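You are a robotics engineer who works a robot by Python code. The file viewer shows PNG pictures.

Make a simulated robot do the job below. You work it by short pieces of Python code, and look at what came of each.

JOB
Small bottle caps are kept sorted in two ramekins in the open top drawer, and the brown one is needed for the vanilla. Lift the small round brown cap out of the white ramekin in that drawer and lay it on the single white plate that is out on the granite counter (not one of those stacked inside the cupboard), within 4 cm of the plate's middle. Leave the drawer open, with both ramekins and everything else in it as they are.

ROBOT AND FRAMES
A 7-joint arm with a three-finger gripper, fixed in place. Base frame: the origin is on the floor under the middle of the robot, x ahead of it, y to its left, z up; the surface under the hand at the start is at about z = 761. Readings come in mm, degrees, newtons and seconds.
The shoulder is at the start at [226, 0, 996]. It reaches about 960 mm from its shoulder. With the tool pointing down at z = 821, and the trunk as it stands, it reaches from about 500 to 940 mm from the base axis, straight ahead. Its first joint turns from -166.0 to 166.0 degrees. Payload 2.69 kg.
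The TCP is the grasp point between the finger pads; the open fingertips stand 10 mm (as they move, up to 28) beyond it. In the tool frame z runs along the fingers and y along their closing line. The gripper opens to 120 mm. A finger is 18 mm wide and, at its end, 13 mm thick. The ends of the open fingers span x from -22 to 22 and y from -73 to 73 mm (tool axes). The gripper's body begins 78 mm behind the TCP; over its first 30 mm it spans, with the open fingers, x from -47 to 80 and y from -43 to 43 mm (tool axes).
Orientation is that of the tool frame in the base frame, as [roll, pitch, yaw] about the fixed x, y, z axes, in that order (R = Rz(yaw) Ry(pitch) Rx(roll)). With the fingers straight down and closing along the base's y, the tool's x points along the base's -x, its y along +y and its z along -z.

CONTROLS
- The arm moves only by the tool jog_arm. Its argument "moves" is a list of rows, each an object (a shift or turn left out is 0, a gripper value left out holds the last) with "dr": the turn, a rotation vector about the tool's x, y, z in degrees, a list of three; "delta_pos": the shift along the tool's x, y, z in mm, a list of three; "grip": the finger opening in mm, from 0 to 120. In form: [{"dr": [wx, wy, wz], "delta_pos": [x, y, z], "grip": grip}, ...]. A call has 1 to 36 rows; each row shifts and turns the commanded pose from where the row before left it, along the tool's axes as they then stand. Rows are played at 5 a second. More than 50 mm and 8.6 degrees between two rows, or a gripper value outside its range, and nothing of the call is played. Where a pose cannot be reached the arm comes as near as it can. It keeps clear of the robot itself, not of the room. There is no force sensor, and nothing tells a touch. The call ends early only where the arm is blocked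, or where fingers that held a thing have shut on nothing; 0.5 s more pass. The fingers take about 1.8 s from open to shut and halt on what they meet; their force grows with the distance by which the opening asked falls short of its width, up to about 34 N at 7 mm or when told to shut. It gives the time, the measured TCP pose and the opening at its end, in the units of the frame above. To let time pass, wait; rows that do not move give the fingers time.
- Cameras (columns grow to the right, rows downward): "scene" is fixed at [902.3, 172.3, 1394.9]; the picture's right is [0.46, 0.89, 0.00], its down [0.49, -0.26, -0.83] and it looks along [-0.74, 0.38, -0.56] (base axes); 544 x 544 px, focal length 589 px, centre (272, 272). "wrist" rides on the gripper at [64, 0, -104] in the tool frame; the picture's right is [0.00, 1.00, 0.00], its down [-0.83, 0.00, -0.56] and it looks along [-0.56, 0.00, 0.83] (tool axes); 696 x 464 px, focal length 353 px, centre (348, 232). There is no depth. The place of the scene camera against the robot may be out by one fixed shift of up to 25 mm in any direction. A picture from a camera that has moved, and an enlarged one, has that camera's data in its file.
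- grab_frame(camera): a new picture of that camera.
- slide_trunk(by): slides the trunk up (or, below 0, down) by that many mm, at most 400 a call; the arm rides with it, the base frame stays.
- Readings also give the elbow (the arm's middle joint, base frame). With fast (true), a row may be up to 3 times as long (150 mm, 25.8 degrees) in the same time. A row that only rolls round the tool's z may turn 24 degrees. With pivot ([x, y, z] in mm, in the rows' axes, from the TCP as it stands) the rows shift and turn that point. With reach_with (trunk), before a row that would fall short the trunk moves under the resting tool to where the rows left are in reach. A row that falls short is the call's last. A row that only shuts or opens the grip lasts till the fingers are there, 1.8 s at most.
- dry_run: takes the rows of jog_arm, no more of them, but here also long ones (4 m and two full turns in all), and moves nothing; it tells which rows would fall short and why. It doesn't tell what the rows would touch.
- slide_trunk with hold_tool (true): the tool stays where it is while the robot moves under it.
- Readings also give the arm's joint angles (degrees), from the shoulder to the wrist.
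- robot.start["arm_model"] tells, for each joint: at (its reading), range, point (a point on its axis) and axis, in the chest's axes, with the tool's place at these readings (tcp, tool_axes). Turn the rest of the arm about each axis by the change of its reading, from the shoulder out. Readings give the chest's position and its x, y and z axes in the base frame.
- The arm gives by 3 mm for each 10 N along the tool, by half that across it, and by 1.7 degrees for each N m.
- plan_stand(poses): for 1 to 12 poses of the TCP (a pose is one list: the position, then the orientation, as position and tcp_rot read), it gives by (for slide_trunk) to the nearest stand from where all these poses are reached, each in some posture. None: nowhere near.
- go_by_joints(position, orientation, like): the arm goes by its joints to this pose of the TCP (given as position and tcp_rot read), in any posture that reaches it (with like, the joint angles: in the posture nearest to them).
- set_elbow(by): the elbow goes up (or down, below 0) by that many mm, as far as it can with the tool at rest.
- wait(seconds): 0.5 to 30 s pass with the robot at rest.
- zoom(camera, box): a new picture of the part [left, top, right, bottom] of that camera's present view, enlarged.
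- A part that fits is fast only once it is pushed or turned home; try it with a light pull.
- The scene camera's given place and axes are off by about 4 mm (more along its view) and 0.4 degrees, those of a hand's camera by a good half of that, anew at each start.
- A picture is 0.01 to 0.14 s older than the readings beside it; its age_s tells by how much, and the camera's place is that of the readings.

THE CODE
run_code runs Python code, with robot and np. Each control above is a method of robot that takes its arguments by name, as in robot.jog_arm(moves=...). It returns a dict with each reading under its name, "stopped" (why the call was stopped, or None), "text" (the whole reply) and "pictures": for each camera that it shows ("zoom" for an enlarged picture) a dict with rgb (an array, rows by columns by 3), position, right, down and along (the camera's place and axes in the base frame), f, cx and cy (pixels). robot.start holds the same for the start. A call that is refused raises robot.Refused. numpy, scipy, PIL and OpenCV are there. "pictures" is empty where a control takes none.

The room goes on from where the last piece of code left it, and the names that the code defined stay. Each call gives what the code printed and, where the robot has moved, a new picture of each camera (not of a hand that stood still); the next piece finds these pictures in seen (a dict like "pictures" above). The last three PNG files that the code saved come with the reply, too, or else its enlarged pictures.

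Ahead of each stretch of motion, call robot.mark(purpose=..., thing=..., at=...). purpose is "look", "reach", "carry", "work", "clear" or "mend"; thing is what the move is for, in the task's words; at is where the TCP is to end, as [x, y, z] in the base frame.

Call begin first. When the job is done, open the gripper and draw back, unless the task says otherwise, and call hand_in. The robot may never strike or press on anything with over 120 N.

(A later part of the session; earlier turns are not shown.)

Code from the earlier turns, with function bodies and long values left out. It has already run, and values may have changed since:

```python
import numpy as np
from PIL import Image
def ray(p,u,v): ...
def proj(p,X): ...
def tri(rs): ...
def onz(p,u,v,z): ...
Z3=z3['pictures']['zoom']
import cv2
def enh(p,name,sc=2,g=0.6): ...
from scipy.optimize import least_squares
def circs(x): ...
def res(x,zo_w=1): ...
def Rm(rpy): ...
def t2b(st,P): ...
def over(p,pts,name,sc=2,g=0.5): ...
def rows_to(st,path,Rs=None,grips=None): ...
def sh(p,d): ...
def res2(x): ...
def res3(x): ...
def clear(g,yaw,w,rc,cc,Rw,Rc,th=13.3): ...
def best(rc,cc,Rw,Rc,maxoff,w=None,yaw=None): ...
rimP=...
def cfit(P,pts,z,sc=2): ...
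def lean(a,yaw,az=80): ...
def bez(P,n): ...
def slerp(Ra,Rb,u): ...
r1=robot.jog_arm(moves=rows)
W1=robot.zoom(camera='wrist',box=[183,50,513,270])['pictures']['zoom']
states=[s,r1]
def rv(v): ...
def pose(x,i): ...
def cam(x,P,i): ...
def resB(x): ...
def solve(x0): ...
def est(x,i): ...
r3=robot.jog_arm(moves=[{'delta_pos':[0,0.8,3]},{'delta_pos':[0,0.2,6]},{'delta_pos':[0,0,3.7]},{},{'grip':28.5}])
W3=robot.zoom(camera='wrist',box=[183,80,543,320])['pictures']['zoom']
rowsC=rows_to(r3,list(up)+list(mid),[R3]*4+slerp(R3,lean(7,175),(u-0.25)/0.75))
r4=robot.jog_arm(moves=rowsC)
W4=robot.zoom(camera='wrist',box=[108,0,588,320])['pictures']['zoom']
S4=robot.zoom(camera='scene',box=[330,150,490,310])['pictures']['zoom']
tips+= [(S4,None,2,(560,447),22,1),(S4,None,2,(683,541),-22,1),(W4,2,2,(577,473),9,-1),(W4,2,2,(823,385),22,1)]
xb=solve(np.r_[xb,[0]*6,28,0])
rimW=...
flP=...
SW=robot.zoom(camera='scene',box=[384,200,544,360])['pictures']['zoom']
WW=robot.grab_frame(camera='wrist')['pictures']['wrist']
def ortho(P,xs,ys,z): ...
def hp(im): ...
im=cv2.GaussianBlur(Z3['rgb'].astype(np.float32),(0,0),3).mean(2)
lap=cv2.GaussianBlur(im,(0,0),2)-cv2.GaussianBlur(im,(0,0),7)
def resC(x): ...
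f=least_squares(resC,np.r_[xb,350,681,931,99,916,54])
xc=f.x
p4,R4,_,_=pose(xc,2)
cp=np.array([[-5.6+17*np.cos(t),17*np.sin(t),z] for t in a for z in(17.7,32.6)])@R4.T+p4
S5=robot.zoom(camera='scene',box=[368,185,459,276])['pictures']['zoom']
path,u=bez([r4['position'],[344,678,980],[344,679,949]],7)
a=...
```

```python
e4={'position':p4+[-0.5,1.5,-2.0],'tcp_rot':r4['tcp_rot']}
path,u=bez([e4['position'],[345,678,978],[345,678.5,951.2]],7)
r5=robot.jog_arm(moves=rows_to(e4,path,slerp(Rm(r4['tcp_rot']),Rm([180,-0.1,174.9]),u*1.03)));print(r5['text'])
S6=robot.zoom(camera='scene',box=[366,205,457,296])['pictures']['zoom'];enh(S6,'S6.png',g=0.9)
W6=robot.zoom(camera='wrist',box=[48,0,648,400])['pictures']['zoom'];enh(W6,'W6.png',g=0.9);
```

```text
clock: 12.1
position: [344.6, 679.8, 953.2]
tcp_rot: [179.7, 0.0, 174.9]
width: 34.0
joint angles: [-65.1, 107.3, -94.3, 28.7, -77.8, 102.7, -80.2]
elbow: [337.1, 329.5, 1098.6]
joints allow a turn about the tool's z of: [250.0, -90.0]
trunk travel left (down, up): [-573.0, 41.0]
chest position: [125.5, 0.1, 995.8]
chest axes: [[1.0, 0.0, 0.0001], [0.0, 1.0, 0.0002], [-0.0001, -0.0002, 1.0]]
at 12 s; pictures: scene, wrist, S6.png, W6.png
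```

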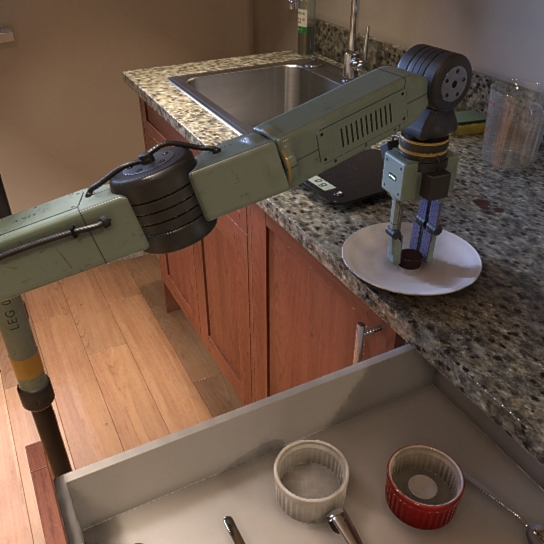

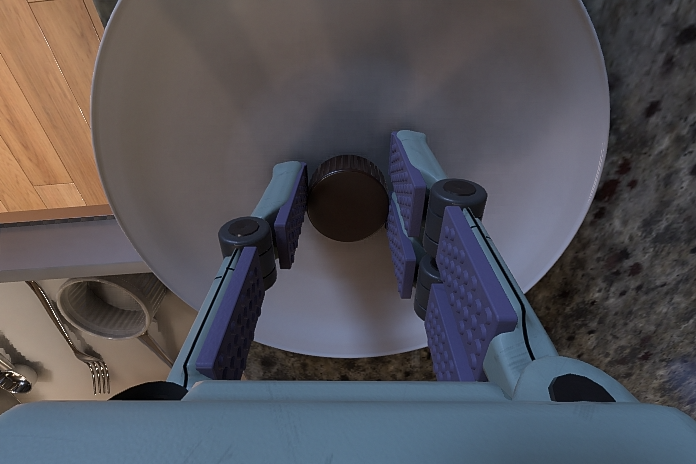

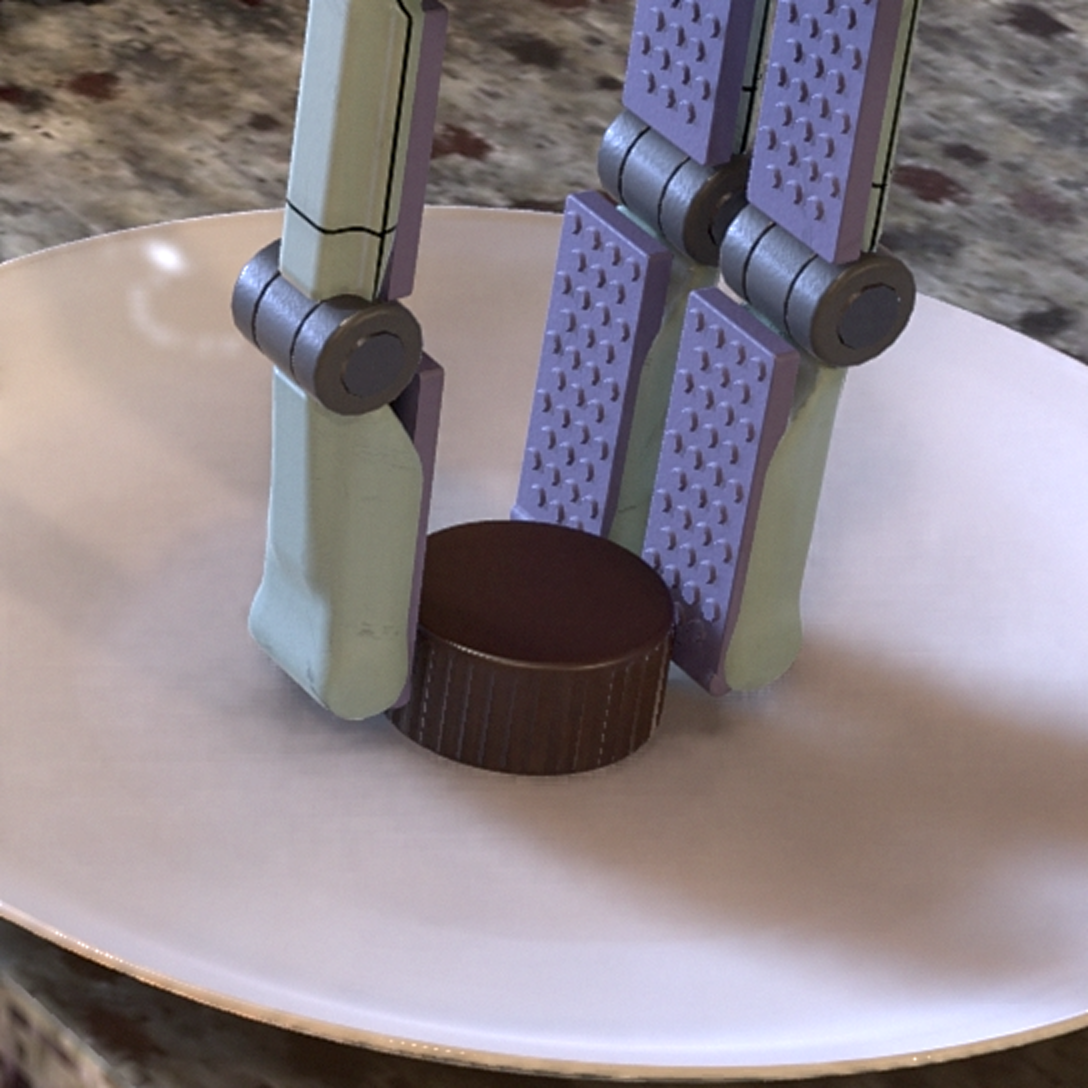

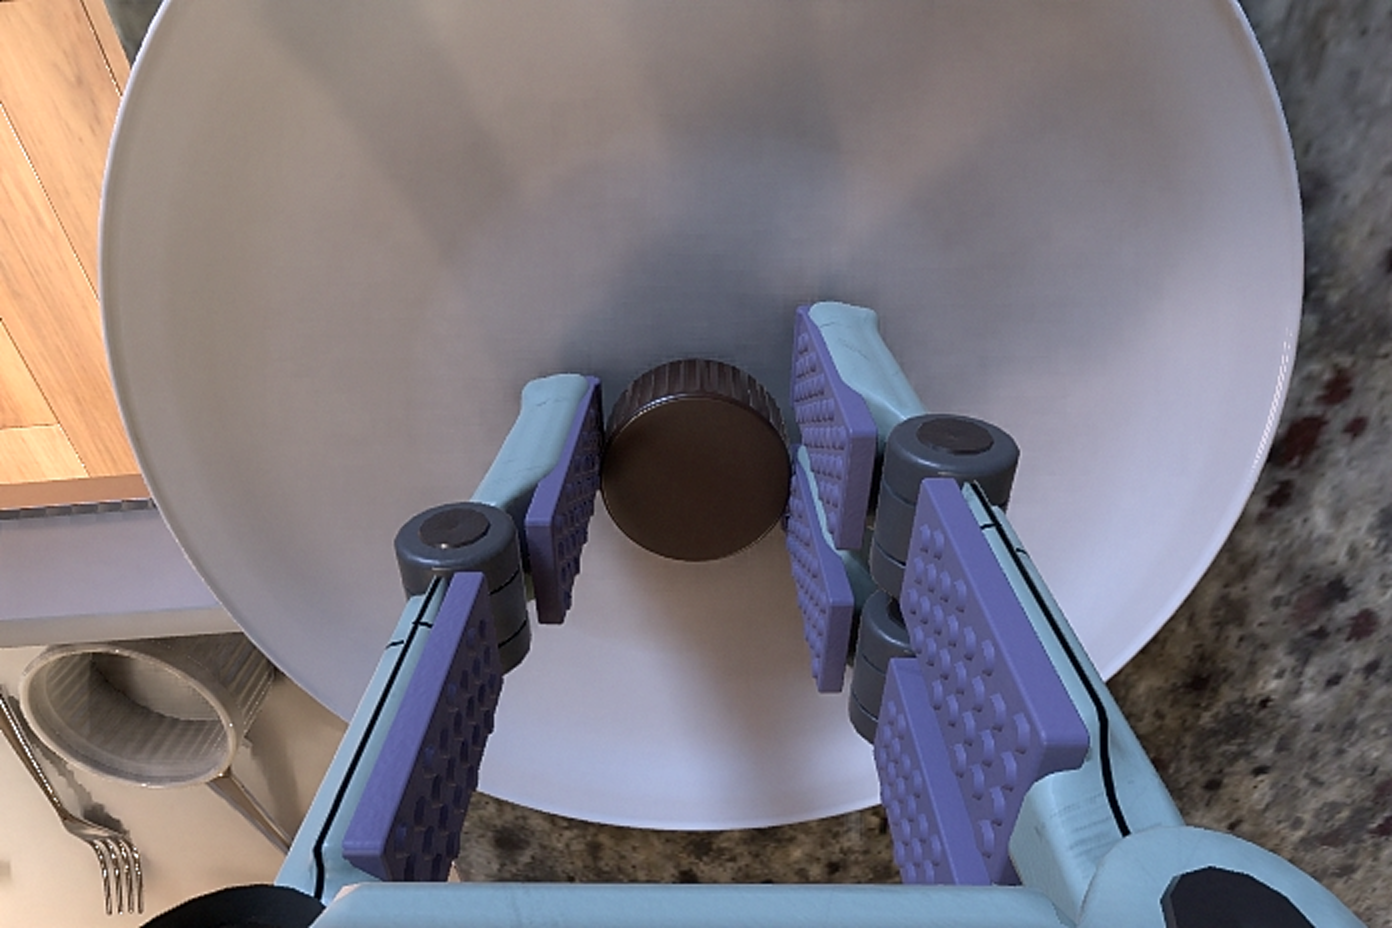

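```python
p5=np.array(r5['position'])-[0,0,1.8]
e5={'position':p5,'tcp_rot':r5['tcp_rot']}
path,u=bez([p5,p5+[0,-2,55],[352,640,1040],[375,560,1070]],9)
rowsR=[{'grip':62}]+rows_to(e5,path,None,[62,62]+[90]*7)
d=robot.dry_run(moves=[{'delta_pos':[0,0,1.8]}]+rowsR)['text'];print(d)
if 'every row' in d:
    print(robot.jog_arm(moves=[{'delta_pos':[0,0,1.8]}])['position'])
    robot.mark(purpose='clear',thing='brown cap',at=[375,560,1070])
    r6=robot.jog_arm(moves=rowsR);print(r6['text'])
    Z7=robot.zoom(camera='scene',box=[330,180,490,340])['pictures']['zoom']
    Z8=robot.zoom(camera='scene',box=[272,272,544,544])['pictures']['zoom']
```

```text
every row is in reach
[344.6, 679.9, 953.1]
clock: 15.5
position: [375.8, 560.4, 1068.9]
tcp_rot: [179.8, -0.1, 174.7]
width: 90.5
joint angles: [-40.3, 118.6, -82.6, 60.9, -67.3, 109.2, -67.8]
elbow: [442.5, 228.9, 1172.3]
joints allow a turn about the tool's z of: [240.0, -100.0]
trunk travel left (down, up): [-573.0, 41.0]
chest position: [125.6, 0.2, 995.8]
chest axes: [[1.0, 0.0, 0.0001], [0.0, 1.0, 0.0], [-0.0001, 0.0, 1.0]]
at 16 s; pictures: scene, wrist, 062_zoom.png, 063_zoom.png
```

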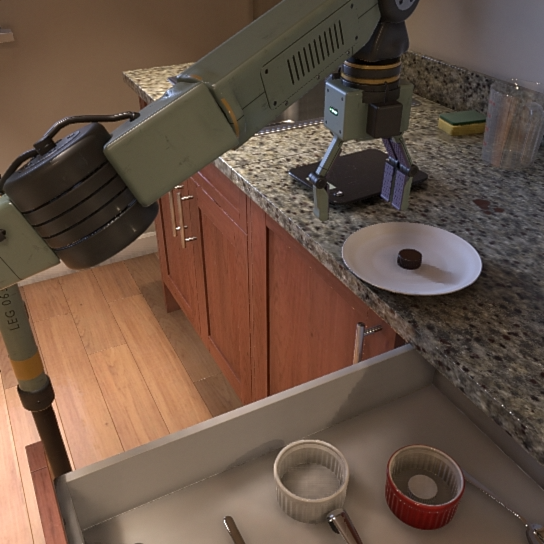

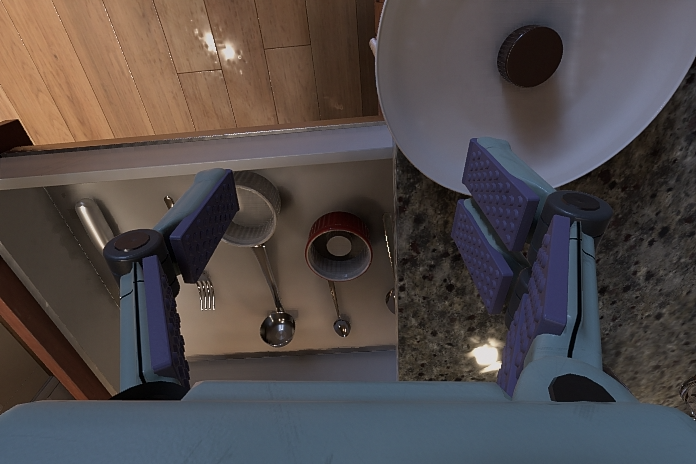

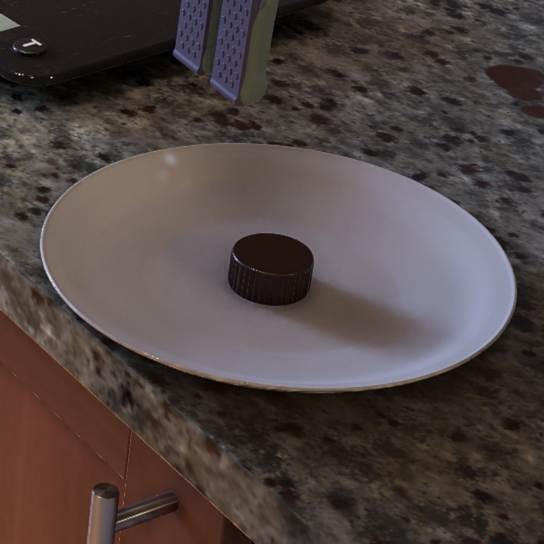

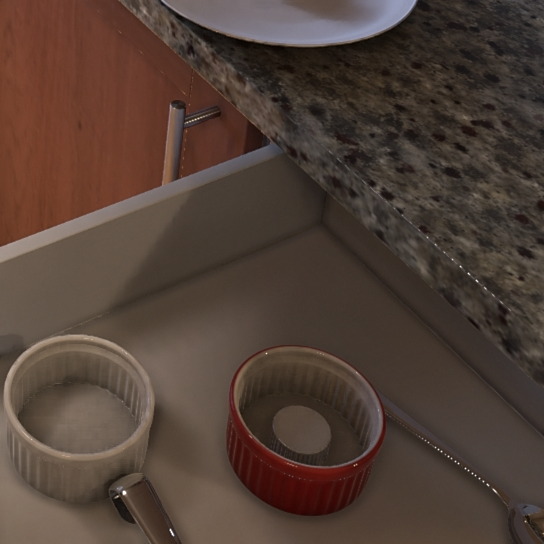

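```python
c=onz(cam(xc,Z7,None),272,254,xc[54]+15);print(c.round(1),np.linalg.norm(c[:2]-xc[50:52]).round(1))
```

```text
[350.6 677.7 933.6] 1.4
at 16 s; pictures: none, as the robot has not moved
```

Request:
hand_in()

```text
Handed in.
```

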